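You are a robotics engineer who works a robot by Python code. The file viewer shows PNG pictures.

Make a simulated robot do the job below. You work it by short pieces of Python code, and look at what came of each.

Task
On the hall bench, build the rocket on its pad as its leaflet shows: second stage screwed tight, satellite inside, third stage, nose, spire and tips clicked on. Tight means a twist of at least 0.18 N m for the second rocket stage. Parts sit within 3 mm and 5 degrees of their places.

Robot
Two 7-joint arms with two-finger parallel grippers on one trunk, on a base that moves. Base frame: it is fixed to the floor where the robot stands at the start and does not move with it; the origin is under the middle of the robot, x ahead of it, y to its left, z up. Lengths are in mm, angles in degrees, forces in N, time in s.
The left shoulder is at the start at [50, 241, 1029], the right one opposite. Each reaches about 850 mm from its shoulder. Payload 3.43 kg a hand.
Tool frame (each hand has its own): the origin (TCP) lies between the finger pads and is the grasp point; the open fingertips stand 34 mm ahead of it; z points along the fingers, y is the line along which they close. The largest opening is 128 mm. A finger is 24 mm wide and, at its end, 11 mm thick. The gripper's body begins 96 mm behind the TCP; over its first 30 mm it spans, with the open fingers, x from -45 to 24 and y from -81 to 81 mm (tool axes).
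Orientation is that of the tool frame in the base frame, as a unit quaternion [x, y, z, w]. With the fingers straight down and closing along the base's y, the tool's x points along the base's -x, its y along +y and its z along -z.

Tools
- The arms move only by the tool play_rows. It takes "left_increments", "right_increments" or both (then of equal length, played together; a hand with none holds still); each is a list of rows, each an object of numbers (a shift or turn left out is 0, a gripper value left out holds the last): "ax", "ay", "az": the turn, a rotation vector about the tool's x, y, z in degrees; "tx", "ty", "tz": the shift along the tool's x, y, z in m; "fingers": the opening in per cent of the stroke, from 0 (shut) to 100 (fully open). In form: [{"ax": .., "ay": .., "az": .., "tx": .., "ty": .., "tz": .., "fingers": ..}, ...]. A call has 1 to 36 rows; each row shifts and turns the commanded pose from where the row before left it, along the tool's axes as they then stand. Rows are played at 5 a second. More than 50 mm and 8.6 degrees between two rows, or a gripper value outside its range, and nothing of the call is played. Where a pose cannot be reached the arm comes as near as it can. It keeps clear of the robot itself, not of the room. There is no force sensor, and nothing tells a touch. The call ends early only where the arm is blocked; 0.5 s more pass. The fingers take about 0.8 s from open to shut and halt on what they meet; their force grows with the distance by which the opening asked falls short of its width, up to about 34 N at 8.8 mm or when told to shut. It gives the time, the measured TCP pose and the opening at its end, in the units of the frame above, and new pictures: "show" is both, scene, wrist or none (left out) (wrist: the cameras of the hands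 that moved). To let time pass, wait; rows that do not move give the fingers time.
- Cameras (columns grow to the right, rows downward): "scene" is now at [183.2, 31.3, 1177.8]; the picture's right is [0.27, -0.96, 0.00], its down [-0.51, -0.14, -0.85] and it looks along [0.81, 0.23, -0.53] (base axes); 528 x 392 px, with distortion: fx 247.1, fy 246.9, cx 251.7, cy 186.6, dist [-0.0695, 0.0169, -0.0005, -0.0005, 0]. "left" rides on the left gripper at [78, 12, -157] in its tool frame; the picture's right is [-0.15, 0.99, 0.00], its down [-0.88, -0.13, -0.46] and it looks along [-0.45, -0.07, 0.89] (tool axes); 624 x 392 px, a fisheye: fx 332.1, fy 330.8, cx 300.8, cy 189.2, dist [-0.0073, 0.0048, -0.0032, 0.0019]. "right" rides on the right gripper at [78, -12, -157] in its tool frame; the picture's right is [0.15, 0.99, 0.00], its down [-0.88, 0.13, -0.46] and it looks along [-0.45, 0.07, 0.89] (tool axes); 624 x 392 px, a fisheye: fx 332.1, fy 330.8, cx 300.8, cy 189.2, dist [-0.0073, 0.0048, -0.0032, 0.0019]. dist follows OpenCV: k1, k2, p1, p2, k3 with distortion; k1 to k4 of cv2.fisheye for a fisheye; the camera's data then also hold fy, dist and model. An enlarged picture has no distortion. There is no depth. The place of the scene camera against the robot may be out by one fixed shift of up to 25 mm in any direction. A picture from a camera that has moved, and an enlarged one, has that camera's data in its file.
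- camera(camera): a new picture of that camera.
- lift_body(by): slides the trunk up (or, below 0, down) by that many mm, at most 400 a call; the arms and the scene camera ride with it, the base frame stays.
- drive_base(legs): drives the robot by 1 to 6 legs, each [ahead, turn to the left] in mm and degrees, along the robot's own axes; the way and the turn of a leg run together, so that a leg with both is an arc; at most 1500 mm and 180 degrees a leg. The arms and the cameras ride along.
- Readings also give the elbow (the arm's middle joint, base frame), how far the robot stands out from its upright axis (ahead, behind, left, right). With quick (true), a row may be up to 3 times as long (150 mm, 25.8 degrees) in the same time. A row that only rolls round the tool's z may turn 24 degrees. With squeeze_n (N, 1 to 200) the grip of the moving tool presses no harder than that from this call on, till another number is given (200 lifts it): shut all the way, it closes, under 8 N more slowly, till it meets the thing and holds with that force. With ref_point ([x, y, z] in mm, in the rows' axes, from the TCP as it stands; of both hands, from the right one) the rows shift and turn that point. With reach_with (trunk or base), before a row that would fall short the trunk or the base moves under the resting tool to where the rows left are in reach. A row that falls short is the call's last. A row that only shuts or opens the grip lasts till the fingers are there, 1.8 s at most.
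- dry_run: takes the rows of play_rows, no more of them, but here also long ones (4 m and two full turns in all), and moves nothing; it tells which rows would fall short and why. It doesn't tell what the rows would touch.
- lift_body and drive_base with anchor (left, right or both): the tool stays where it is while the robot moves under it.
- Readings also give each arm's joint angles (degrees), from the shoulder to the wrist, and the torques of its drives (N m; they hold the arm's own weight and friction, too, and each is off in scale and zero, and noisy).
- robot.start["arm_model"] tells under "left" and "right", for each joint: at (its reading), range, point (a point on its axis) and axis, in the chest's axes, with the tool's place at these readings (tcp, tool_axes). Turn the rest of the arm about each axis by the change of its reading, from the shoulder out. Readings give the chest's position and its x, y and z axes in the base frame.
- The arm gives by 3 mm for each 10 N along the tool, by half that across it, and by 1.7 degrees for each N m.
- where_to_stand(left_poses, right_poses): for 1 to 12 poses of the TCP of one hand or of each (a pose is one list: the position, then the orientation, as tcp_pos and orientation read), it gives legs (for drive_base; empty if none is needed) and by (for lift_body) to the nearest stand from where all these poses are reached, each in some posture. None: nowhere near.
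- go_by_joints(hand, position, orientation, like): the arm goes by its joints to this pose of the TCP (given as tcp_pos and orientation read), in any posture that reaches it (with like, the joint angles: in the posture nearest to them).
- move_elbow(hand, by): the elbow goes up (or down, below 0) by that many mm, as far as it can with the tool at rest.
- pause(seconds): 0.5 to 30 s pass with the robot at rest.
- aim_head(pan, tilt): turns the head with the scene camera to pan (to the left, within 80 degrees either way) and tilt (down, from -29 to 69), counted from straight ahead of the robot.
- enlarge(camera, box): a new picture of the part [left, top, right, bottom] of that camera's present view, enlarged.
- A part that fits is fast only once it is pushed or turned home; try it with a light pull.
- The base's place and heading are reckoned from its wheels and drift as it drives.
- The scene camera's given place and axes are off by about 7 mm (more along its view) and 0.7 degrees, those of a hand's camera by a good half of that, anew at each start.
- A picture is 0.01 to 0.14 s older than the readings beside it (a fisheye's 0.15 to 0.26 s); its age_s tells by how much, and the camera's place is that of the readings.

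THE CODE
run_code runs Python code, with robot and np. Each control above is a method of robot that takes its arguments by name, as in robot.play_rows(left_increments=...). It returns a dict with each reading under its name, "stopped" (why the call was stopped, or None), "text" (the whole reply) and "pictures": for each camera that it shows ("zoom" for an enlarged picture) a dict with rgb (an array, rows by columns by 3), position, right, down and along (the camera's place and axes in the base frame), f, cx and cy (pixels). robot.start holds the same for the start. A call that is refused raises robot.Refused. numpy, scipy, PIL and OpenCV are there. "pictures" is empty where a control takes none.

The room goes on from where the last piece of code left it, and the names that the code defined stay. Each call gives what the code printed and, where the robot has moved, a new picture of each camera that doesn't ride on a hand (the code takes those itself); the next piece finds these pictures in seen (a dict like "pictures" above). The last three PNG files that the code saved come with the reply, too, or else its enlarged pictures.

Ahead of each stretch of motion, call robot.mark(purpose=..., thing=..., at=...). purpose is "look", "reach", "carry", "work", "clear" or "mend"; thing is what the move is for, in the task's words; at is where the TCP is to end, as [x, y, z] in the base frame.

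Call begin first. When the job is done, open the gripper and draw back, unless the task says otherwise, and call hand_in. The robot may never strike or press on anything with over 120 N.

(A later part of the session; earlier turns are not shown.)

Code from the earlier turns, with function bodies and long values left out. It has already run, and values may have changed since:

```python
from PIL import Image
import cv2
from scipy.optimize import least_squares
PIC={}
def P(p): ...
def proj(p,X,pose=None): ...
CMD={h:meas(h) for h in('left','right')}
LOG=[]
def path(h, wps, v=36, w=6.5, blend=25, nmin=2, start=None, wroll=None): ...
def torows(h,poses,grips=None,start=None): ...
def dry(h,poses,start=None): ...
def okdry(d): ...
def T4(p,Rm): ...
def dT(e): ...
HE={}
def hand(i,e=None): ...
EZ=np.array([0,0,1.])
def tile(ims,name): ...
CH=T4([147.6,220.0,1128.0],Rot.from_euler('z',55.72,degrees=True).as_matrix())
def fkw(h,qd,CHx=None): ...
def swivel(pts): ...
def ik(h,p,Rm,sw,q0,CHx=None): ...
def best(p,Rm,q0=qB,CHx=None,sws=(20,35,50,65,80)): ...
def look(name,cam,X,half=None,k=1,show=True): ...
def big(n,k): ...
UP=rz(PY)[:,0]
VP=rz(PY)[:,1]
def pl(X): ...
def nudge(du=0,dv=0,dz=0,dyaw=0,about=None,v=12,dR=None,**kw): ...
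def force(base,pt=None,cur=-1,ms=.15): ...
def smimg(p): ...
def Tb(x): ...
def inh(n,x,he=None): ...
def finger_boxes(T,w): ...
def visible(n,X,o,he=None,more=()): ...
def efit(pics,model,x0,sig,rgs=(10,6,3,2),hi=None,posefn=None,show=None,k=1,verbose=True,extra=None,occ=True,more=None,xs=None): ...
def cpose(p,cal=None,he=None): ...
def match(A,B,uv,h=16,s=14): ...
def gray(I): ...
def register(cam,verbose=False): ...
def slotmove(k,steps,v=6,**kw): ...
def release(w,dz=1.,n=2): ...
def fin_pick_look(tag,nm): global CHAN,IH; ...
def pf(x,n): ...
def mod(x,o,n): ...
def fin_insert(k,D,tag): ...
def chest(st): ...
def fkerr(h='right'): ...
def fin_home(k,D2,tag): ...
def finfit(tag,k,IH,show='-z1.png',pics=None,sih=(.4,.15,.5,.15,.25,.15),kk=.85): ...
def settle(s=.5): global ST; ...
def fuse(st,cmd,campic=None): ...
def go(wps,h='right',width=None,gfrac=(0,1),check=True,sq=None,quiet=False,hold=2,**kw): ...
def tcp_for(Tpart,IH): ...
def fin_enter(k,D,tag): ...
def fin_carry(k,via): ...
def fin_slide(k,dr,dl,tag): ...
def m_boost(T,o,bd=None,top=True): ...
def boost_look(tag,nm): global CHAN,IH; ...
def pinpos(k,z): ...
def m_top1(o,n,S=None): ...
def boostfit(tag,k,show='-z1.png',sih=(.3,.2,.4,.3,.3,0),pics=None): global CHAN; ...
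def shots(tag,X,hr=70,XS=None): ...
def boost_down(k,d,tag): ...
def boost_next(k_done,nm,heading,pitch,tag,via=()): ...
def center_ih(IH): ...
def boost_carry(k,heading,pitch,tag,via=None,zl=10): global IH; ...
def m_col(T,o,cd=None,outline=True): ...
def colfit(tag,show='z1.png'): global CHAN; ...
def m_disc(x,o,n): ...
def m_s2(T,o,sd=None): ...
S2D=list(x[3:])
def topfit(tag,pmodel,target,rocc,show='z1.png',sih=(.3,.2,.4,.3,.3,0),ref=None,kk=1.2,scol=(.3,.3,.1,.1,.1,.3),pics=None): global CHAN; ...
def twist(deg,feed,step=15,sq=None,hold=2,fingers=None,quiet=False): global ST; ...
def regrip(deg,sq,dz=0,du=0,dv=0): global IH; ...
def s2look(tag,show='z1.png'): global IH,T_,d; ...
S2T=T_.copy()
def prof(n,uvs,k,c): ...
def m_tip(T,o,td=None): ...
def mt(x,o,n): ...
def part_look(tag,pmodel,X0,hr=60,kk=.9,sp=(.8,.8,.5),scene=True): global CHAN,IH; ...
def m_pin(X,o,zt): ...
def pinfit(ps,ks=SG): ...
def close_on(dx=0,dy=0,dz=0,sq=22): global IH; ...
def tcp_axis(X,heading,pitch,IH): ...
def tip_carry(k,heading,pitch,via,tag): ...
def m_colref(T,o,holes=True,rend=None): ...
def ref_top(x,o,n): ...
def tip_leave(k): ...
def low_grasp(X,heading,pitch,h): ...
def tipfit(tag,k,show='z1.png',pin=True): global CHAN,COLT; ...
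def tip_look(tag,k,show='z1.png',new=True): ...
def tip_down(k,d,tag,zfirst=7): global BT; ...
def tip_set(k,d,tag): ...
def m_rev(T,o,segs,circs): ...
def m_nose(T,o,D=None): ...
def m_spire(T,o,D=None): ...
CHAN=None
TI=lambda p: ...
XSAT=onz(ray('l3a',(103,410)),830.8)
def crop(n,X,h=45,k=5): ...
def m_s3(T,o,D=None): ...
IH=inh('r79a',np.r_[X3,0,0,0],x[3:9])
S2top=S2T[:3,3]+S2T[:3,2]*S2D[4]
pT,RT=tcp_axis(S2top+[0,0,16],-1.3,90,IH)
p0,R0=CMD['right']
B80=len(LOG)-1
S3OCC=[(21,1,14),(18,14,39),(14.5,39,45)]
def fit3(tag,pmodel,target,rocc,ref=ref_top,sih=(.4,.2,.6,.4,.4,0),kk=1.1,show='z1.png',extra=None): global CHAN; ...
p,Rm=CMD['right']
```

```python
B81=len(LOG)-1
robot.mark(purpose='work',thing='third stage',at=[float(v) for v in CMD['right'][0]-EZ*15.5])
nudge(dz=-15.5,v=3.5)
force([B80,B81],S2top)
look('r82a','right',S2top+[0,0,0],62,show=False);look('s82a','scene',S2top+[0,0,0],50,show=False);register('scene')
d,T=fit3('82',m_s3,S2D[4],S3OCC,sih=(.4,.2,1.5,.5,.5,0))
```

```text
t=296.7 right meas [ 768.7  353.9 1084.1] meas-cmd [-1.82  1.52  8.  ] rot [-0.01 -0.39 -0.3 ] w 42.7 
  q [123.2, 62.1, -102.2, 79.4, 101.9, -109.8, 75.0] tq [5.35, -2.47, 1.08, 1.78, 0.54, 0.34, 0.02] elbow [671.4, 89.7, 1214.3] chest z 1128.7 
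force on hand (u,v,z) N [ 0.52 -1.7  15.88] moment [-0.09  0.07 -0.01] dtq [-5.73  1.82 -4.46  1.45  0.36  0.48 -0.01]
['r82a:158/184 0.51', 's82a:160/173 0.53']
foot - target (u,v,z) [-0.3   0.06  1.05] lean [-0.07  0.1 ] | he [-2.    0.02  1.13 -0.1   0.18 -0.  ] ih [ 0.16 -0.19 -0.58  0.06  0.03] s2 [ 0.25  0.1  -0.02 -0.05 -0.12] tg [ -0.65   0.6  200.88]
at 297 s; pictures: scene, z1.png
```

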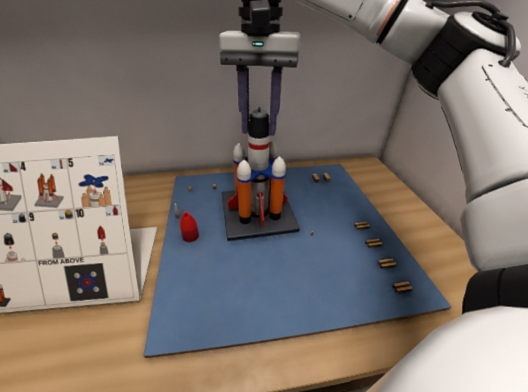

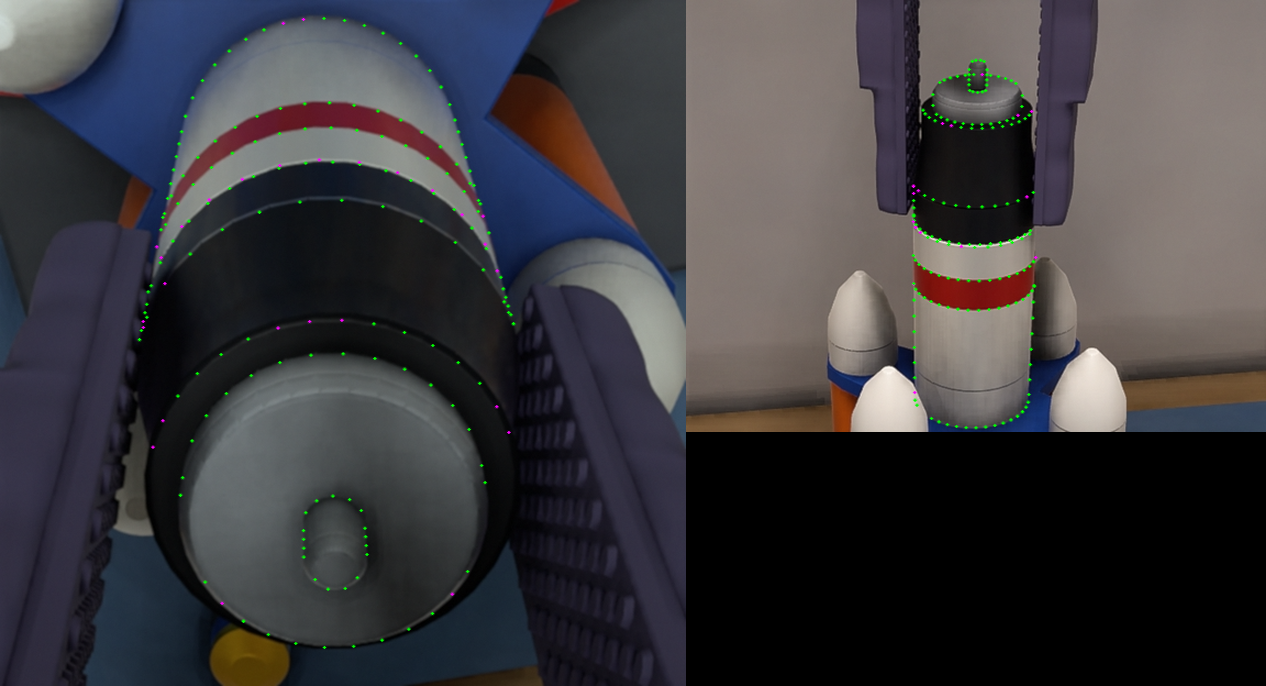

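```python
look('s82z','scene',S2top+[0,0,0],22,show=False)
look('r82z','right',S2top-UP*22,26,show=False)
tile([big('s82z',1.2),big('r82z',1.2)],'z1.png')
```

```text
at 297 s; pictures: z1.png
```

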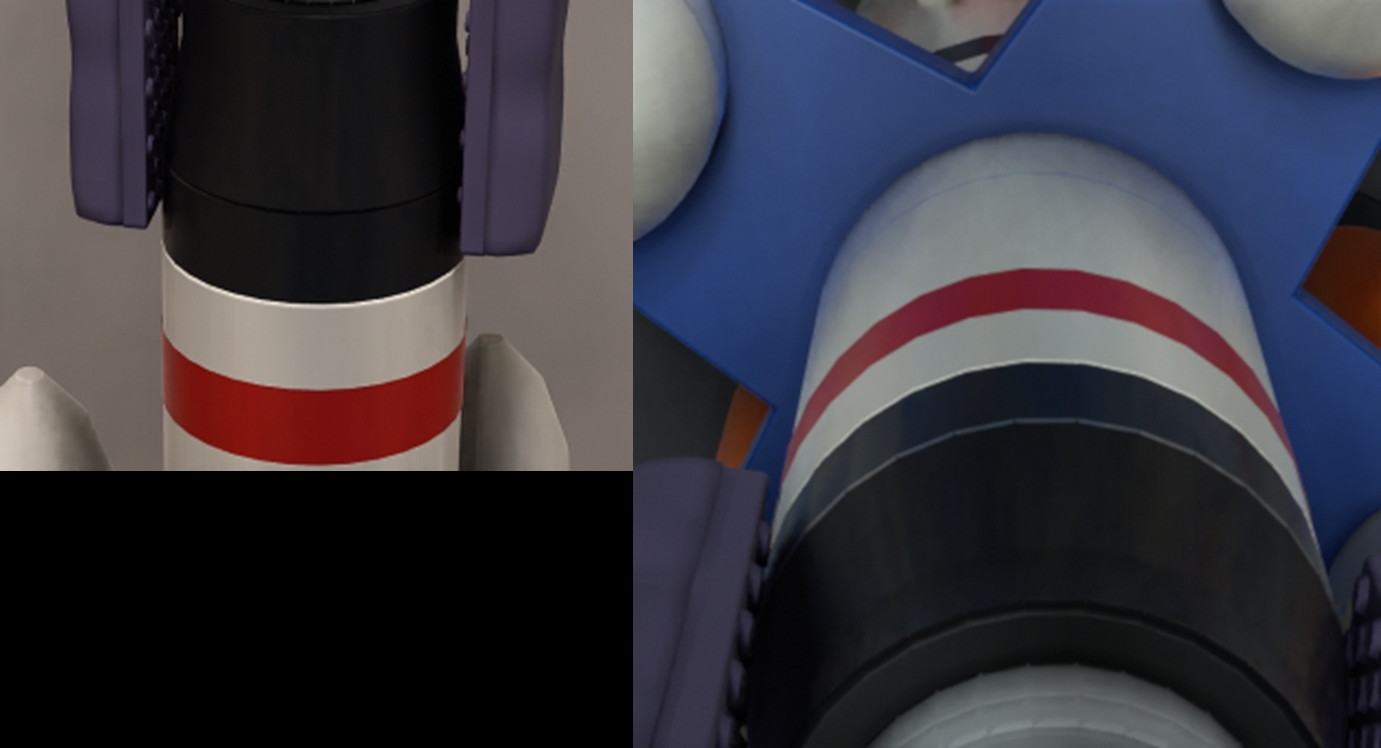

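```python
robot.mark(purpose='work',thing='third stage',at=[float(v) for v in CMD['right'][0]+EZ*9.3])
nudge(dz=9.3,v=4)
force([B80,B81],S2top)
look('r83a','right',S2top+[0,0,0],62,show=False);look('s83a','scene',S2top+[0,0,0],50,show=False);register('scene')
d,T=fit3('83',m_s3,S2D[4],S3OCC,sih=(.4,.2,1.5,.5,.5,0))
look('s83z','scene',S2top+[0,0,0],22,show=False)
tile([big('s82z',1.2),big('s83z',1.2)],'z2.png')
```

```text
t=298.0 right meas [ 769.1  353.2 1084.9] meas-cmd [-1.42  0.82 -0.5 ] rot [-0.12 -0.05 -0.19] w 42.7 
  q [123.2, 62.0, -101.9, 79.3, 102.0, -110.2, 75.1] tq [11.87, -4.57, 6.31, 0.37, 0.16, -0.1, 0.04] elbow [671.4, 89.7, 1214.3] chest z 1128.4 
force on hand (u,v,z) N [ 0.01 -0.2  -2.07] moment [0.02 0.03 0.01] dtq [ 0.79 -0.28  0.76  0.04 -0.02  0.04  0.01]
['r83a:152/180 0.54', 's83a:163/173 0.54']
foot - target (u,v,z) [-0.4   0.06  1.25] lean [0.12 0.09] | he [-1.69  0.36 -0.95 -0.02 -0.01  0.  ] ih [ 0.23 -0.19 -0.9   0.04  0.11] s2 [ 0.14 -0.14  0.13 -0.01  0.11] tg [ -0.45   0.29 201.03]
at 298 s; pictures: scene, z1.png, z2.png
```

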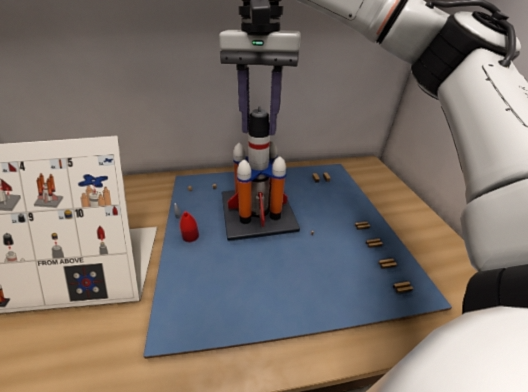

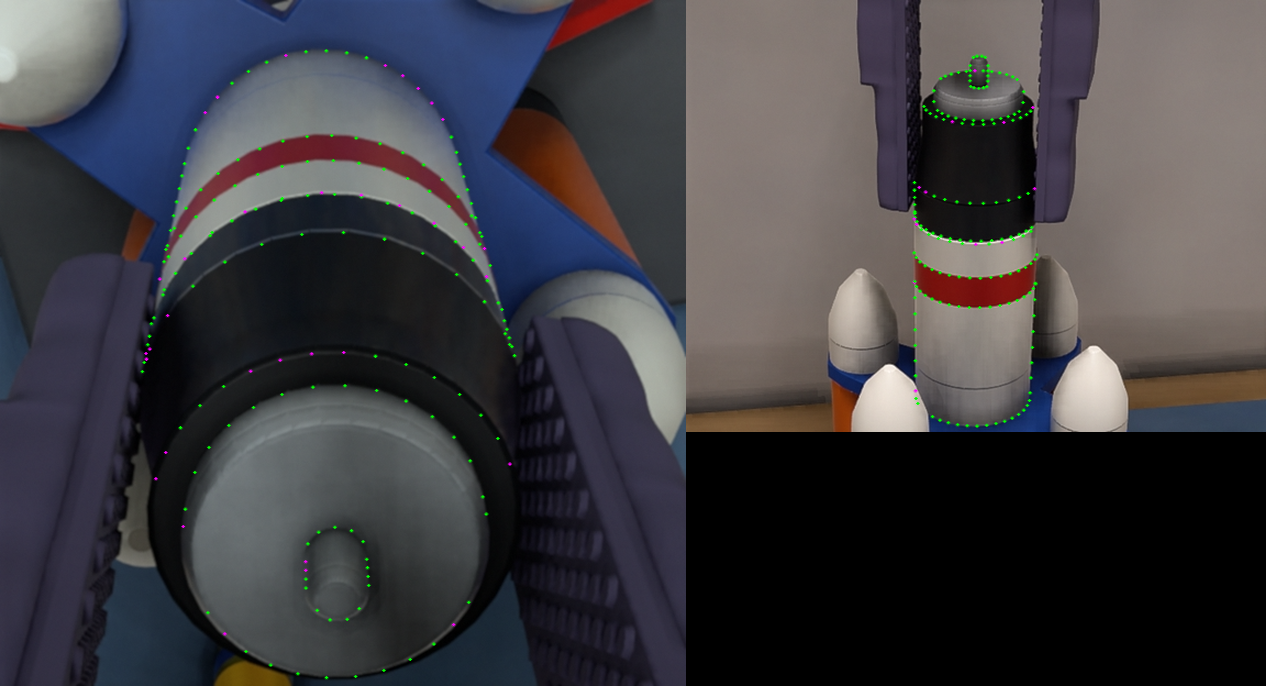

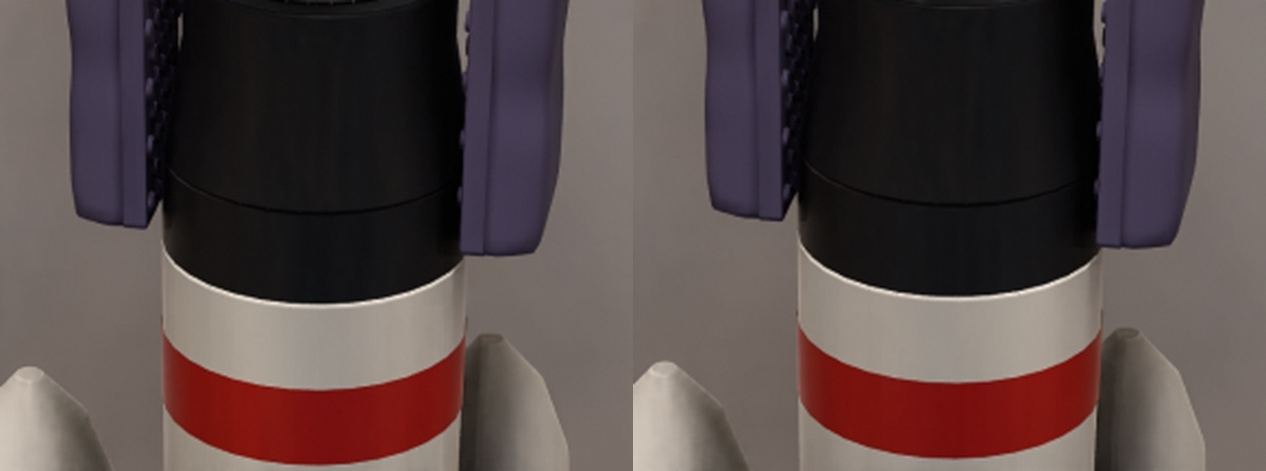

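```python
S3T=T.copy();TS2_83=fit3.Ts.copy()
print(XSAT,pl(XSAT))
look('r83s','right',XSAT+[0,0,10],26,show=False);look('l83s','left',XSAT+[0,0,10],26,show=False)
cands=[]
for n,p in PIC.items():
    if n.startswith('_') : continue
    try:
        uv=proj(n,np.array([XSAT+[0,0,12]]))[0];h,w=p['rgb'].shape[:2]
        o=cpose(n)[0]
        if 20<uv[0]<w-20 and 20<uv[1]<h-20:
            uv2=proj(n,np.array([XSAT+[0,0,12]+VP*10]))[0]
            a=p['rgb'][max(0,int(uv[1])-25):int(uv[1])+25,max(0,int(uv[0])-25):int(uv[0])+25].astype(int)
            y=((a[...,0]>a[...,2]+45)&(a[...,1]>a[...,2]+30)&(a[...,1]>.62*a[...,0])).sum()
            if y>20: cands.append((n,p['cam'],round(float(np.linalg.norm(uv2-uv))/10,2),int(y),np.round(pl(o)).tolist()))
    except Exception as e: pass
for c in cands: print(c)
print(list(HE.keys()))
```

```text
[949.3  361.06 830.8 ] [172.19 -50.4  -12.41]
('s3c', 'scene', 1.12, 102, [-459.0, 93.0, 415.0])
('l3a', 'left', 1.89, 500, [-563.0, 453.0, 505.0])
('l4a', 'left', 1.89, 494, [-563.0, 453.0, 505.0])
('r5', 'right', 0.59, 86, [-107.0, -248.0, 390.0])
('l8a', 'left', 1.84, 378, [-563.0, 453.0, 505.0])
('l9a', 'left', 1.84, 398, [-563.0, 453.0, 505.0])
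('l10a', 'left', 1.84, 408, [-563.0, 453.0, 505.0])
('l11a', 'left', 1.84, 404, [-563.0, 453.0, 505.0])
('l13a', 'left', 1.81, 280, [-563.0, 453.0, 505.0])
('l14a', 'left', 1.79, 262, [-563.0, 453.0, 505.0])
('l15a', 'left', 1.81, 299, [-563.0, 453.0, 505.0])
('l17a', 'left', 1.79, 85, [-563.0, 453.0, 505.0])
('l18a', 'left', 1.8, 164, [-564.0, 453.0, 504.0])
('l19a', 'left', 1.8, 181, [-564.0, 453.0, 504.0])
('l20a', 'left', 1.81, 193, [-563.0, 453.0, 504.0])
('l23a', 'left', 1.84, 431, [-564.0, 453.0, 505.0])
('l24a', 'left', 1.84, 445, [-563.0, 453.0, 505.0])
('l25a', 'left', 1.84, 457, [-563.0, 453.0, 505.0])
('l26a', 'left', 1.84, 427, [-563.0, 453.0, 505.0])
('l27a', 'left', 1.84, 492, [-563.0, 453.0, 505.0])
('l28a', 'left', 1.85, 442, [-563.0, 453.0, 505.0])
('l30a', 'left', 1.85, 442, [-563.0, 453.0, 504.0])
('l31a', 'left', 1.85, 488, [-563.0, 453.0, 505.0])
('l32a', 'left', 1.85, 456, [-563.0, 453.0, 505.0])
('l33a', 'left', 1.85, 463, [-564.0, 453.0, 505.0])
('l34a', 'left', 1.85, 505, [-564.0, 453.0, 505.0])
('l35a', 'left', 1.86, 490, [-563.0, 453.0, 505.0])
('l35c', 'left', 1.63, 378, [-563.0, 453.0, 505.0])
('r37a', 'right', 3.12, 745, [-51.0, 28.0, 280.0])
('r37b', 'right', 1.7, 191, [-51.0, 28.0, 280.0])
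('l37a', 'left', 1.81, 689, [-563.0, 453.0, 505.0])
('r38a', 'right', 3.29, 221, [-51.0, 30.0, 256.0])
('r38b', 'right', 1.78, 45, [-51.0, 30.0, 256.0])
('l38a', 'left', 1.82, 673, [-563.0, 453.0, 505.0])
('r43b', 'right', 1.74, 804, [-108.0, -130.0, 270.0])
('r46b', 'right', 1.33, 46, [-140.0, 108.0, 265.0])
('r47b', 'right', 1.38, 85, [-141.0, 109.0, 244.0])
('r50a', 'right', 2.2, 1349, [-78.0, -17.0, 338.0])
('r50b', 'right', 1.49, 615, [-78.0, -17.0, 338.0])
('r51a', 'right', 2.33, 1455, [-81.0, -15.0, 314.0])
('r51b', 'right', 1.56, 672, [-81.0, -15.0, 314.0])
('r53b', 'right', 1.85, 1176, [66.0, 53.0, 374.0])
('r54b', 'right', 1.89, 1257, [63.0, 52.0, 366.0])
('r82a', 'right', 3.38, 2169, [-81.0, 14.0, 398.0])
('r83s', 'right', 4.86, 2495, [-80.0, 13.0, 401.0])
[3, 4, 5, 6, 51]
at 298 s; pictures: 940_zoom.png, 941_zoom.png
```

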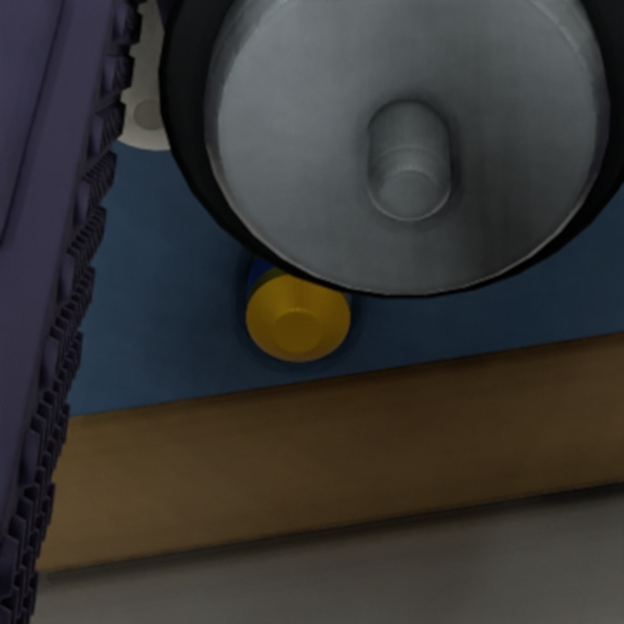

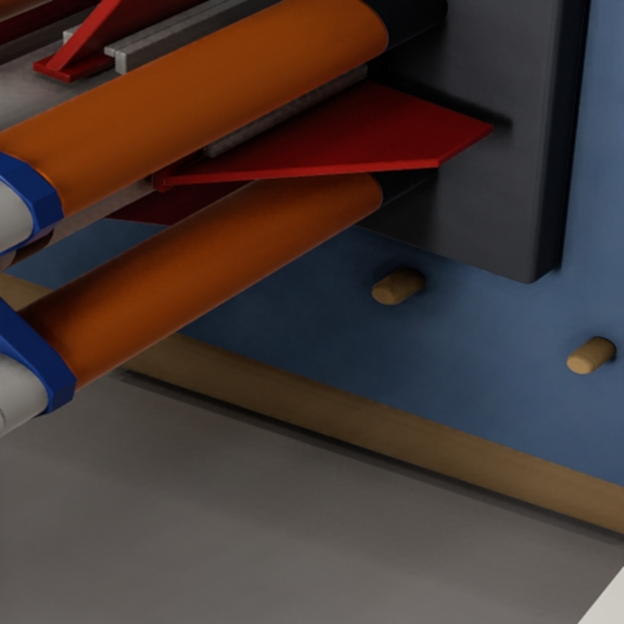

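```python
ns=['s3c','l3a','l37a','r43b','r50a','r51a','r54b','r53b']
tile([crop(n,XSAT+[0,0,12],h=38,k=5) for n in ns],'z1.png') if False else None
ims=[crop(n,XSAT+[0,0,12],h=38,k=5) for n in ns]
Image.fromarray(np.vstack([np.hstack(ims[:4]),np.hstack(ims[4:])])).save('z1.png')
print([ (n,P(n)['sk'],P(n)['hp']) for n in ns])
```

```text
[('s3c', 'scene', 3), ('l3a', 'left', 3), ('l37a', 'left', 37), ('r43b', 'right', 43), ('r50a', 'right', 50), ('r51a', 'right', 51), ('r54b', 'right', 54), ('r53b', 'right', 53)]
at 298 s; pictures: z1.png
```

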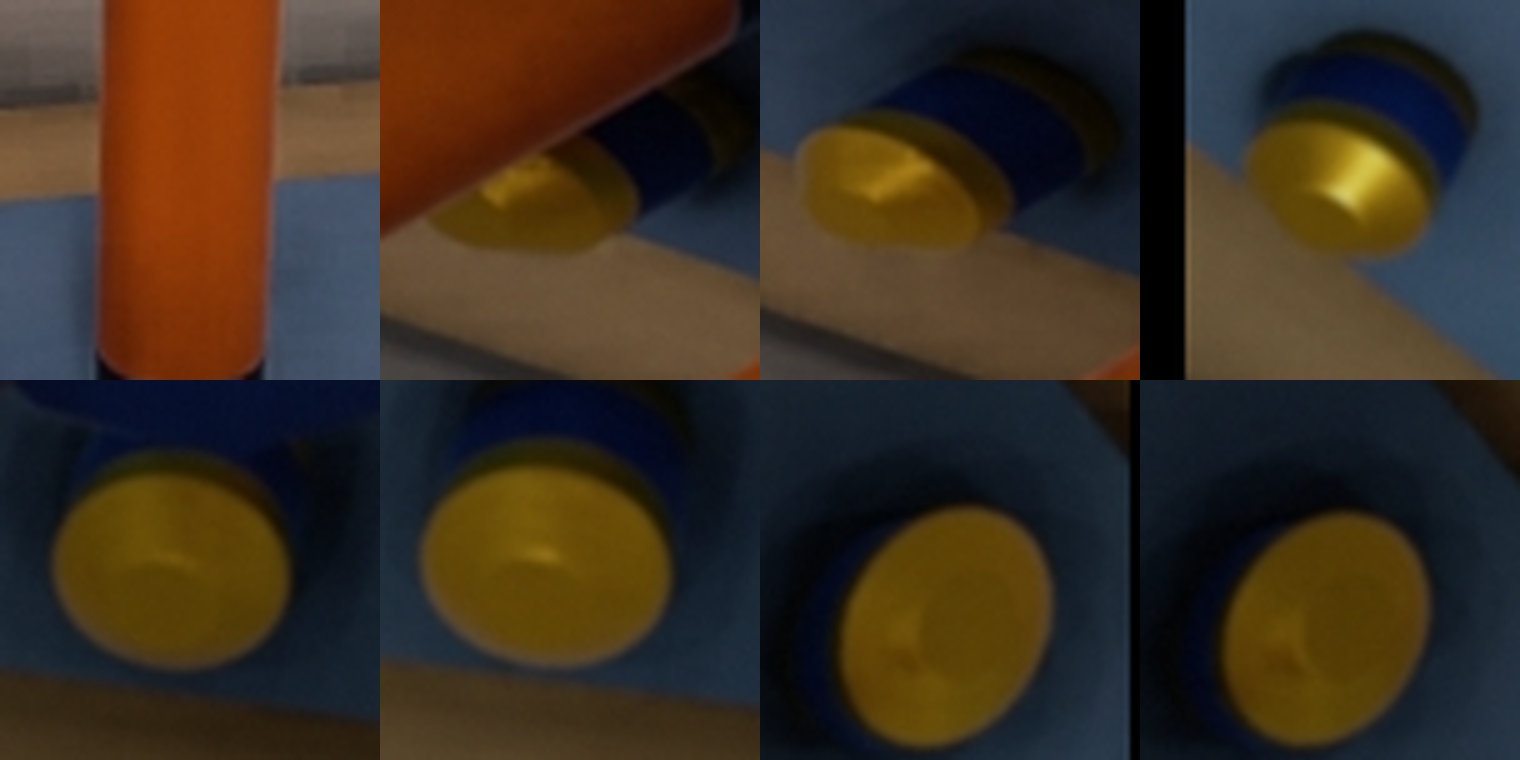

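```python
def m_sat(T,o,D=None):
    r,z0,z1,zc,rt,H=DSAT if D is None else D
    return m_rev(T,o,[(r,0,r,zc,5)],[(r,0,'n2',10),(r,z0,'n2',10),(r,z1,'n2',10),(r,zc,'n2',10),(r,zc,'f2',10)]+([(rt,H,'n2',5)] if True else []))
DSAT=[10,4,17,21,4.5,26]
CHAN=None
pics=['l37a','l38a','r43b','r51a','r54b','r83s']
hs={'r43b':9,'r51a':15,'r54b':21,'r83s':27}
def pf(x,n): return cpose(n,he=x[hs[n]:hs[n]+6]+(HE[51] if n=='r51a' else (fit3.x[:6] if n=='r83s' else 0))) if n in hs else None
x0=np.r_[XSAT[:2],830.3,DSAT,np.zeros(24)]
sg=np.r_[4,4,.5,1.5,2,3,3,1.5,3,[1.2,1.2,1.2,.2,.2,.2],[.4,.4,.4,.1,.1,.1],[1.2,1.2,1.2,.2,.2,.2],[.4,.4,.4,.1,.1,.1]]
x=efit(pics,lambda x,o,n:m_sat(T4(x[:3],np.eye(3)),o,x[3:9]),x0,sg,rgs=(9,7,5,4,3,2),posefn=pf,occ=False,verbose=1)
print(x[:9],pl(x[:3]),efit.sd[:9]);print(x[9:].reshape(4,6))
ims=[]
for n in pics:
    ps=pf(x,n) or cpose(n);X=np.vstack(m_sat(T4(x[:3],np.eye(3)),ps[0],x[3:9]));uv=proj(n,X,ps);c=uv.mean(0).astype(int);h=38 if n!='r83s' else 76;k=380/(2*h)
    I=np.pad(P(n)['rgb'],((h,h),(h,h),(0,0)))[c[1]:c[1]+2*h,c[0]:c[0]+2*h];im=np.array(Image.fromarray(I).resize((380,380),Image.LANCZOS));im=np.clip(im*1.6,0,255).astype(np.uint8)
    for a in (uv-c+h+.5)*k: cv2.circle(im,(int(a[0]),int(a[1])),2,(0,255,0),-1)
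    ims.append(im)
Image.fromarray(np.vstack([np.hstack(ims[:3]),np.hstack(ims[3:])])).save('z1.png')
```

```text
['l37a:23/34 0.62', 'l38a:25/33 0.69', 'r43b:33/47 0.56', 'r51a:21/32 0.61', 'r54b:34/43 0.59', 'r83s:19/25 0.53']
[949.91 360.97 829.69   9.45   4.87  12.99  20.65   2.62  24.84] [172.74 -50.68 -13.52] [0.55 0.22 0.35 0.07 0.31 0.31 0.26 0.31 0.47]
[[ 0.88  0.09  0.23  0.02 -0.12 -0.01]
 [-0.35 -0.02 -0.29 -0.    0.12 -0.  ]
 [-0.76  0.33 -0.27  0.03  0.1   0.03]
 [-0.07  0.01 -0.04  0.    0.03  0.  ]]
at 298 s; pictures: z1.png
```

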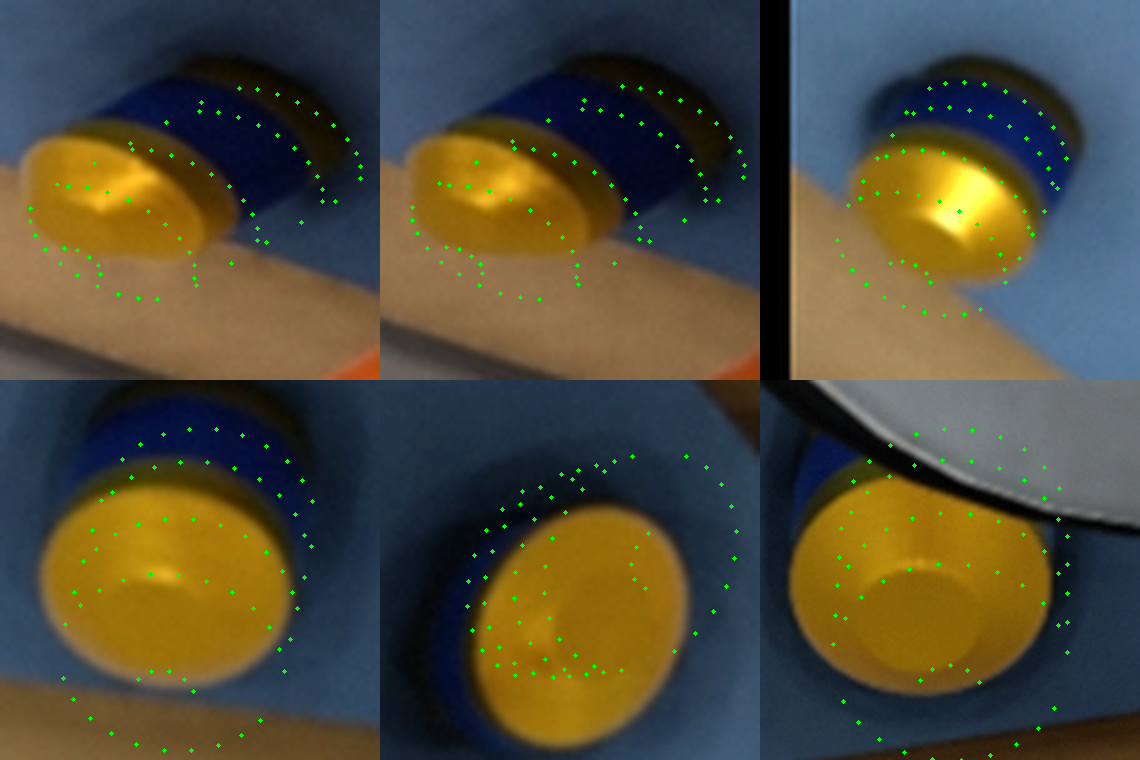

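```python
clk={'l37a':(76,224),'r43b':(152,250),'r51a':(163,245),'r54b':(232,240),'r83s':(158,240)}
obs=[]
for n,a in clk.items():
    ps=pf(x,n) or cpose(n);X=np.vstack(m_sat(T4(x[:3],np.eye(3)),ps[0],x[3:9]));uv=proj(n,X,ps);c=uv.mean(0).astype(int);h=38 if n!='r83s' else 76;k=380/(2*h)
    obs.append((n,np.array(a)/k-.5-h+c))
xz=np.zeros(33)
s=least_squares(lambda X:np.concatenate([proj(n,X[None],pf(xz,n) or cpose(n))[0]-uv for n,uv in obs]),XSAT+[0,0,24]);print(s.x,pl(s.x),s.fun)
Hs=s.x[2]-830.3
x0=np.r_[s.x[:2],830.3,10,4,Hs-9,Hs-5,4.7,Hs,np.zeros(24)]
sg[:3]=[1.5,1.5,.5]
x=efit(pics,lambda x,o,n:m_sat(T4(x[:3],np.eye(3)),o,x[3:9]),x0,sg,rgs=(4,3,3,2),posefn=pf,occ=False,verbose=1)
print(x[:9],pl(x[:3]),efit.sd[:9]);print(x[9:].reshape(4,6))
def showsat(x):
  ims=[]
  for n in pics:
    ps=pf(x,n) or cpose(n);X=np.vstack(m_sat(T4(x[:3],np.eye(3)),ps[0],x[3:9]));uv=proj(n,X,ps);c=uv.mean(0).astype(int);h=38 if n!='r83s' else 76;k=380/(2*h)
    I=np.pad(P(n)['rgb'],((h,h),(h,h),(0,0)))[c[1]:c[1]+2*h,c[0]:c[0]+2*h];im=np.array(Image.fromarray(I).resize((380,380),Image.LANCZOS));im=np.clip(im*1.6,0,255).astype(np.uint8)
    for a in (uv-c+h+.5)*k: cv2.circle(im,(int(a[0]),int(a[1])),2,(0,255,0),-1)
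    ims.append(im)
  Image.fromarray(np.vstack([np.hstack(ims[:3]),np.hstack(ims[3:])])).save('z1.png')
showsat(x)
```

```text
[945.22 357.89 852.81] [167.3  -52.09   9.6 ] [ 0.4  -0.2   1.82 -0.57 -1.17 -1.15 -1.95  0.56  0.1   2.05]
['l37a:58/62 0.44', 'l38a:55/62 0.33', 'r43b:52/60 0.42', 'r51a:57/61 0.33', 'r54b:43/54 0.38', 'r83s:33/42 0.32']
[945.05 357.88 830.63  10.47   4.99  13.84  17.9    4.92  23.11] [167.14 -52.05 -12.58] [0.48 0.17 0.3  0.04 0.18 0.17 0.16 0.25 0.38]
[[-0.03 -0.01  0.5   0.01 -0.06 -0.  ]
 [-0.06 -0.03 -0.07 -0.01  0.03 -0.  ]
 [ 0.19  0.04 -0.1   0.01 -0.01  0.  ]
 [ 0.25  0.03  0.1   0.   -0.08  0.  ]]
at 298 s; pictures: z1.png
```

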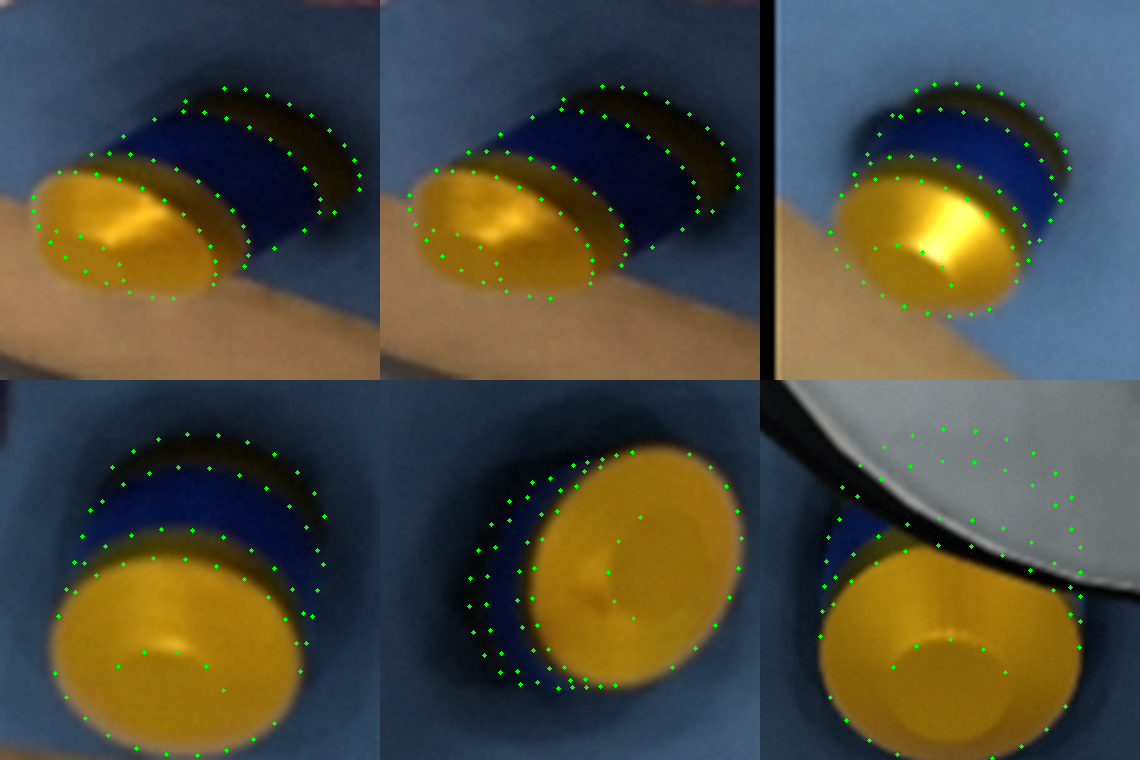

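```python
XSAT=x[:3].copy();DSAT=list(x[3:9])
for hd in (45,55,65,80):
    for pt in (80,75,70,65):
        pg,Rg=low_grasp(XSAT,hd,pt,7.5)
        d=robot.dry_run(right_increments=torows('right',[(np.r_[CMD['right'][0][:2],1150],CMD['right'][1]),(pg+[-30,-40,250],Rg),(pg+[0,0,60],Rg),(pg,Rg)]))
        print(hd,pt,okdry(d),d['text'][:150].replace('\n',' '))
```

```text
45 80 True every row is in reach
45 75 True every row is in reach
45 70 True every row is in reach
45 65 True every row is in reach
55 80 True every row is in reach
55 75 True every row is in reach
55 70 True every row is in reach
55 65 True every row is in reach
65 80 True every row is in reach
65 75 True every row is in reach
65 70 True every row is in reach
65 65 True every row is in reach
80 80 True every row is in reach
80 75 True every row is in reach
80 70 True every row is in reach
80 65 True every row is in reach
at 298 s; pictures: scene
```

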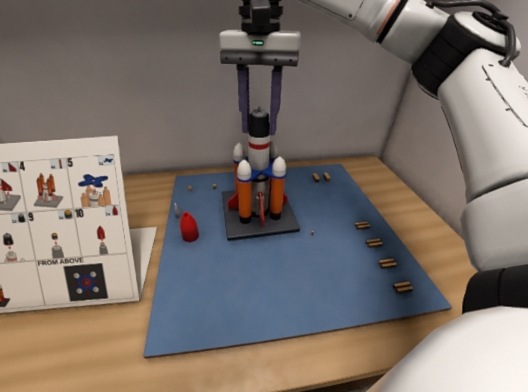

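```python
qn=np.array(LOG[-1][3]);a,b,pts=fkw('right',qn);print(a,np.round(pts),swivel(pts));print('chest',CH[:3,3])
def handpts(p,Rm,w=50):
    L=[]
    for sy in (-1,1):
        for z in (34,15,0,-30,-60,-96):
            for xx in (-12,12): L.append([xx,sy*(w/2+11+(0 if z>0 else 8)),z])
    for z in (-96,-126,-150):
        for xx in (-45,-10,24):
            for yy in np.linspace(-81,81,7): L.append([xx,yy,z])
    for xx in (50,80,112):
        for yy in (-40,-12,16):
            for z in (-140,-165,-195): L.append([xx,yy,z])
    for z in (-160,-200,-240,-280):
        for an in np.radians(np.arange(0,360,45)): L.append([45*np.cos(an),45*np.sin(an),z])
    return np.array(L)@Rm.T+p
def rocket_dist(X,top=1100):
    L=np.array([pl(x) for x in X]);z=X[:,2];out=[]
    cyl=[(0,0,22,843,min(top,1084)),(0,0,19,1084,top)]+[(su*36.8,sv*36.8,14,843,1007) for su in (-1,1) for sv in (-1,1)]+[(0,0,75,843,914)]
    for u,v,r,z0,z1 in cyl:
        dr=np.maximum(np.hypot(L[:,0]-u,L[:,1]-v)-r,0);dz=np.maximum(z-z1,0);out.append(np.hypot(dr,dz))
    return np.min(out)
def armclear(p,Rm,q0,sw,top=1100):
    qq,e=ik('right',p,Rm,sw,q0);a,b,pts=fkw('right',qq);fa=np.linspace(pts[3],pts[5],12)
    return qq,e,rocket_dist(fa,top)-48,pts
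for hd,pt in [(45,78),(55,78),(55,75),(60,75),(65,75),(55,70),(65,70)]:
    pg,Rg=low_grasp(XSAT,hd,pt,7.5);H=handpts(pg,Rg,45)
    print(hd,pt,'hand-rocket %.0f'%rocket_dist(H),'wall %.0f'%(240-max(pl(x)[0] for x in H)))
    for sw in (35,55,75):
        qq,e,c,pts=armclear(pg,Rg,qn,sw);print('    sw',sw,np.round(qq),'e %.1f forearm %.0f'%(e,c),'elbow',np.round(pts[3]),'wrist',np.round(pl(pts[5])))
    pp,Rp=low_grasp(S3T[:3,3]+[0,0,46+14],hd,pt,7.5)
    print('   place',best(pp,Rp,qn))
```

```text
[ 769.81  353.71 1084.63] [[ 322.  162. 1128.]
 [ 375.  125. 1128.]
 [ 463.  109. 1152.]
 [ 672.   91. 1214.]
 [ 715.  170. 1251.]
 [ 770.  354. 1321.]
 [ 770.  354. 1266.]] 94.5192254001917
chest [ 147.6  220.  1128. ]
45 78 hand-rocket 35 wall 22
    sw 35 [ 118.   48. -164.   53.  143.  -54.  -10.] e 0.0 forearm 45 elbow [ 672.  162. 1211.] wrist [116. -77. 259.]
    sw 55 [ 112.   55. -141.   53.  122.  -61.   -3.] e 0.0 forearm 49 elbow [ 681.  134. 1182.] wrist [116. -77. 259.]
    sw 75 [  98.   61. -112.   53.  102.  -69.    1.] e 0.0 forearm 52 elbow [ 685.  117. 1145.] wrist [116. -77. 259.]
   place (np.float64(8.051743351613835), 80, array([ 159.,   58., -139.,   86.,  114.,  -95.,   27.]), np.float64(0.0))
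55 78 hand-rocket 22 wall 12
    sw 35 [ 117.   48. -164.   50.  146.  -56.  -23.] e 0.0 forearm 51 elbow [ 674.  161. 1206.] wrist [121. -86. 259.]
    sw 55 [ 110.   55. -140.   50.  125.  -62.  -16.] e 0.0 forearm 56 elbow [ 681.  135. 1179.] wrist [121. -86. 259.]
    sw 75 [  98.   60. -112.   50.  105.  -69.  -12.] e 0.0 forearm 58 elbow [ 685.  119. 1144.] wrist [121. -86. 259.]
   place (np.float64(6.411703158240045), 80, array([ 160.,   59., -141.,   85.,  116.,  -95.,   16.]), np.float64(0.0))
55 75 hand-rocket 12 wall 17
    sw 35 [ 120.   50. -167.   56.  147.  -50.  -23.] e 0.0 forearm 56 elbow [ 672.  148. 1215.] wrist [110. -94. 256.]
    sw 55 [ 114.   58. -144.   56.  124.  -57.  -14.] e 0.0 forearm 62 elbow [ 680.  119. 1184.] wrist [110. -94. 256.]
    sw 75 [  99.   64. -113.   56.  105.  -66.  -10.] e 0.0 forearm 63 elbow [ 684.  101. 1145.] wrist [110. -94. 256.]
   place (np.float64(2.250115873914251), 80, array([ 164.,   60., -145.,   89.,  116.,  -91.,   17.]), np.float64(0.0))
60 75 hand-rocket 10 wall 13
    sw 35 [ 119.   50. -166.   54.  149.  -52.  -30.] e 0.0 forearm 60 elbow [ 673.  149. 1211.] wrist [114. -99. 256.]
    sw 55 [ 113.   58. -143.   54.  126.  -58.  -21.] e 0.0 forearm 65 elbow [ 681.  120. 1182.] wrist [114. -99. 256.]
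    sw 75 [  99.   63. -113.   54.  106.  -66.  -17.] e 0.0 forearm 67 elbow [ 684.  103. 1144.] wrist [114. -99. 256.]
   place (np.float64(1.4152786138139402), 80, array([ 165.,   60., -146.,   88.,  117.,  -91.,   11.]), np.float64(0.0))
65 75 hand-rocket 11 wall 8
    sw 35 [ 118.   50. -165.   52.  151.  -53.  -37.] e 0.0 forearm 63 elbow [ 674.  150. 1207.] wrist [ 118. -103.  256.]
    sw 55 [ 112.   57. -142.   52.  128.  -59.  -28.] e 0.0 forearm 69 elbow [ 681.  123. 1179.] wrist [ 118. -103.  256.]
    sw 75 [  98.   63. -112.   52.  108.  -67.  -24.] e 0.0 forearm 71 elbow [ 685.  106. 1143.] wrist [ 118. -103.  256.]
   place (np.float64(0.7910150973014424), 80, array([ 165.,   60., -146.,   87.,  118.,  -91.,    5.]), np.float64(0.0))
55 70 hand-rocket 0 wall 27
    sw 35 [ 126.   52. -172.   63.  148.  -42.  -23.] e 0.0 forearm 63 elbow [ 670.  129. 1226.] wrist [  92. -107.  249.]
    sw 55 [ 120.   61. -149.   63.  124.  -49.  -13.] e 0.0 forearm 66 elbow [ 678.   95. 1191.] wrist [  92. -107.  249.]
    sw 75 [ 102.   68. -116.   63.  103.  -59.   -8.] e 0.0 forearm 66 elbow [ 681.   74. 1146.] wrist [  92. -107.  249.]
   place (np.float64(-5.348561484851599), 80, array([ 173.,   61., -152.,   95.,  115.,  -85.,   18.]), np.float64(0.0))
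65 70 hand-rocket 10 wall 16
    sw 35 [ 123.   52. -170.   58.  154.  -46.  -39.] e 0.0 forearm 75 elbow [ 673.  130. 1217.] wrist [ 103. -119.  249.]
    sw 55 [ 117.   61. -147.   58.  130.  -52.  -29.] e 0.0 forearm 77 elbow [ 679.   99. 1185.] wrist [ 103. -119.  249.]
    sw 75 [ 100.   67. -114.   58.  109.  -61.  -23.] e 0.0 forearm 77 elbow [ 682.   80. 1143.] wrist [ 103. -119.  249.]
   place (np.float64(-7.504431080961922), 80, array([ 173.,   61., -155.,   92.,  118.,  -85.,    5.]), np.float64(0.0))
at 298 s; pictures: none, as the robot has not moved
```

```python
print('pitch:',list(range(90,44,-5)))
for hd in range(-20,111,10):
    row=[]
    for pt in range(90,44,-5):
        pg,Rg=low_grasp(XSAT,hd,pt,max(7.5,12*np.cos(np.radians(pt))+3));H=handpts(pg,Rg,45)
        row.append('%3.0f/%3.0f'%(rocket_dist(H),240-max(pl(x)[0] for x in H)))
    print('%4d'%hd,' '.join(row))
look('s83h','scene',CMD['right'][0]+[0,0,150],70,show=False);look('l83h','left',CMD['right'][0]+[0,0,150],90,show=False)
tile([big('s83h',1.2),big('l83h',1.1)],'z1.png')
```

```text
pitch: [90, 85, 80, 75, 70, 65, 60, 55, 50, 45]
 -20  16/-12  16/ -3   3/  6   0/ 15   0/ 24   0/ 34   0/ 43   0/ 45   0/ 45   0/ 46
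 -10   5/ -5   0/  5   0/ 15   0/ 26   0/ 36   0/ 47   0/ 48   0/ 49   0/ 49   0/ 50
   0   8/  5   0/ 16   4/ 27   0/ 38   0/ 49   0/ 52   0/ 53   0/ 53   0/ 54   0/ 55
  10   8/ 17   0/ 28   0/ 40   0/ 51   0/ 57   0/ 58   0/ 58   0/ 59   0/ 59   0/ 60
  20   6/ 27   0/ 38   0/ 50   0/ 61   0/ 61   0/ 62   0/ 62   0/ 63   0/ 63   0/ 64
  30  15/ 13  11/ 25  15/ 36  11/ 48  13/ 56   2/ 56   0/ 57   0/ 57   0/ 58   0/ 58
  40  32/  2  33/ 13  32/ 24  31/ 35  17/ 46   4/ 51   0/ 51   0/ 52   0/ 53   0/ 53
  50  52/ -7  50/  3  34/ 13  18/ 23   3/ 33   0/ 43   0/ 47   0/ 48   0/ 48   0/ 49
  60  51/-14  38/ -5  23/  4  10/ 13   3/ 22   3/ 31   3/ 39   3/ 44   4/ 44   3/ 45
  70  40/-18  29/-11  21/ -3  16/  4  16/ 12  16/ 19  16/ 26  16/ 34  16/ 41  17/ 42
  80  33/-19  28/-14  27/ -8  27/ -2  27/  3  27/  9  27/ 15  27/ 20  26/ 26  28/ 31
  90  33/-18  34/-14  34/-10  33/ -7  34/ -3  33/  1  33/  5  34/  9  38/ 12  44/ 16
 100  38/-14  36/-12  36/-10  36/ -8  36/ -6  37/ -5  40/ -3  46/ -1  53/  1  61/  2
 110  35/ -8  36/ -9  35/ -9  35/ -9  39/-10  45/-10  52/-10  60/-10  65/-11  65/-11
at 298 s; pictures: z1.png
```

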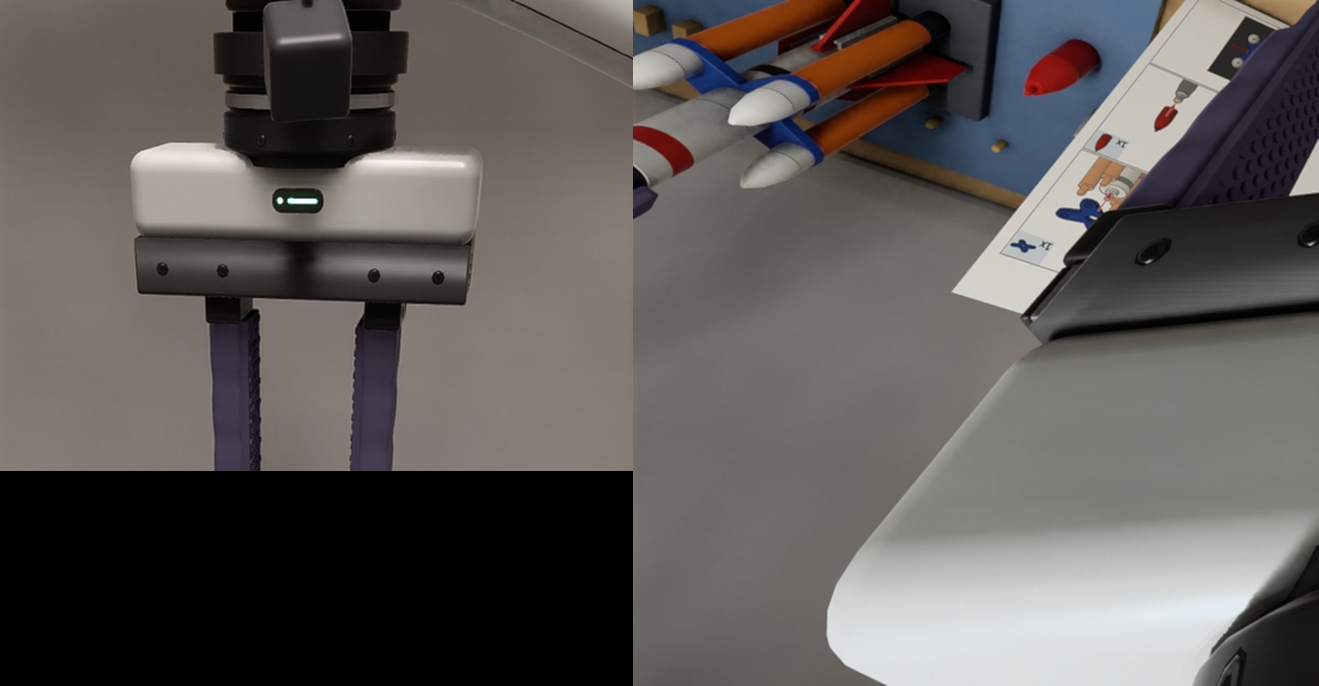

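```python
HD,PT=41,76
pg,Rg=low_grasp(XSAT,HD,PT,7.5)
p,Rm=CMD['right'];st=(p+[0,0,-1.5],Rm)
wps=[(p+[12,0,52],Rm),(np.r_[pg[:2]-[8,10],1120],Rg),(pg+[0,-3,130],Rg),(pg+[0,0,32],Rg)]
ps=path('right',wps,v=34,blend=35,start=st)
q=qn
for i,(a,b) in enumerate(ps):
    H=handpts(a,b,58);qq,e,c,pts=armclear(a,b,q,85);q=qq
    print(i,np.round(pl(a)),'hand %.0f'%rocket_dist(H),'wall %.0f'%(240-max(pl(x)[0] for x in H)),'forearm %.0f'%c,np.round(qq),round(e,1))
print(dry('right',ps+[(pg,Rg)])['text'])
for hd in (41,30,19):
    pp,Rp=low_grasp(S3T[:3,3]+[0,0,46+14],hd,PT,7.5)
    print(hd,pp,best(pp,Rp,qn,sws=(80,90,100,110,120)),dry('right',[(pp+[0,0,20],Rp),(pp,Rp)])['text'])
```

```text
0 [  3.  -2. 256.] hand 18 wall 166 forearm 172 [ 136.   59. -120.   76.  109. -106.   71.] 0.0
1 [ 13.  -6. 281.] hand 18 wall 157 forearm 189 [ 137.   56. -119.   70.  110. -108.   68.] 0.0
2 [ 27. -12. 291.] hand 21 wall 151 forearm 196 [ 137.   54. -120.   66.  109. -108.   60.] 0.0
3 [ 46. -19. 290.] hand 29 wall 143 forearm 195 [ 136.   54. -120.   63.  107. -107.   51.] 0.0
4 [ 65. -27. 287.] hand 40 wall 135 forearm 193 [ 135.   54. -120.   60.  105. -105.   42.] 0.0
5 [ 84. -35. 285.] hand 53 wall 121 forearm 191 [ 134.   54. -120.   57.  104. -102.   33.] 0.0
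6 [102. -43. 283.] hand 69 wall 97 forearm 188 [ 133.   54. -120.   53.  103. -100.   24.] 0.0
7 [121. -51. 280.] hand 83 wall 74 forearm 186 [ 131.   53. -120.   49.  103.  -98.   14.] 0.0
8 [138. -58. 274.] hand 94 wall 54 forearm 182 [ 129.   53. -119.   45.  103.  -95.    5.] 0.0
9 [149. -61. 256.] hand 98 wall 42 forearm 170 [ 127.   54. -118.   45.  102.  -93.    2.] 0.0
10 [152. -61. 226.] hand 82 wall 38 forearm 152 [ 124.   57. -116.   48.  101.  -90.    4.] 0.0
11 [155. -60. 194.] hand 67 wall 35 forearm 131 [ 120.   59. -114.   52.  100.  -86.    5.] 0.0
12 [157. -59. 162.] hand 62 wall 33 forearm 110 [ 115.   61. -112.   54.   98.  -83.    6.] 0.0
13 [158. -58. 129.] hand 55 wall 32 forearm 90 [ 110.   62. -109.   56.   96.  -80.    7.] 0.0
14 [159. -57.  97.] hand 50 wall 32 forearm 71 [ 104.   63. -105.   57.   95.  -77.    8.] 0.0
15 [159. -56.  72.] hand 43 wall 31 forearm 60 [  99.   64. -102.   58.   93.  -75.    8.] 0.0
16 [159. -56.  60.] hand 36 wall 31 forearm 56 [  96.   64. -100.   58.   93.  -74.    8.] 0.0
every row is in reach
41 [ 762.62  347.56 1145.97] (np.float64(14.328317893868595), 90, array([ 150.,   64., -124.,   89.,  106., -101.,   35.]), np.float64(0.0)) every row is in reach
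30 [ 761.71  348.85 1145.97] (np.float64(12.273767356378238), 90, array([ 147.,   63., -120.,   90.,  103., -103.,   47.]), np.float64(0.0)) every row is in reach
19 [ 761.05  350.28 1145.97] (np.float64(13.11814176754282), 80, array([ 155.,   58., -134.,   89.,  108.,  -98.,   57.]), np.float64(0.0)) every row is in reach
at 298 s; pictures: scene
```

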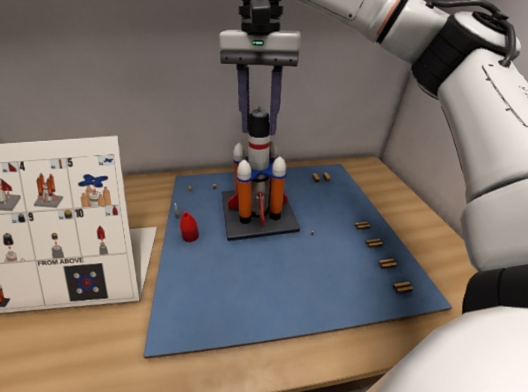

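```python
robot.mark(purpose='clear',thing='third stage',at=[float(v) for v in p+[12,0,52]])
release(60,dz=-1.5,n=2)
robot.mark(purpose='reach',thing='satellite',at=[float(v) for v in pg])
go(wps,width=40,gfrac=(.35,.8),v=32,blend=35)
def sat_look(tag,hr=34):
    global IH,CHAN
    CHAN=None;look('r%sa'%tag,'right',XSAT+[0,0,12],hr,show=False)
    x=efit(['r%sa'%tag],lambda x,o,n:m_sat(Tb(x),o),np.r_[XSAT,0,0,0,[0]*6],[.6,.4,.3,.1,.1,0,1.5,1.5,.8,.2,.2,.2],rgs=(30,20,12,7,4,2),hi=6,show='z1.png',verbose=1,k=1)
    IH=inh('r%sa'%tag,x,x[6:]);print('foot in hand',IH[:3,3],'axis',IH[:3,2],'pos',pl(x[:3]),'he',x[6:])
sat_look('84')
look('s84a','scene',S2top+[0,0,10],50,show=False);register('scene')
```

```text
t=302.6 right meas [938.  350.6 902.2] meas-cmd [-0.55 -1.28 -0.92] rot [ 0.07 -0.07 -0.08] w 40.1 
  q [103.3, 63.2, -111.7, 57.7, 98.3, -71.0, 8.2] tq [13.04, -1.12, 5.34, 0.8, 0.17, 0.04, 0.02] elbow [681.7, 100.6, 1154.2] chest z 1125.5 
['r84a:53/62 0.65']
foot in hand [ 9.15  0.71 72.26] axis [-0.24  0.   -0.97] pos [167.21 -52.08 -12.6 ] he [-0.42  0.15  0.11  0.01  0.03  0.  ]
at 303 s; pictures: scene, z1.png
```

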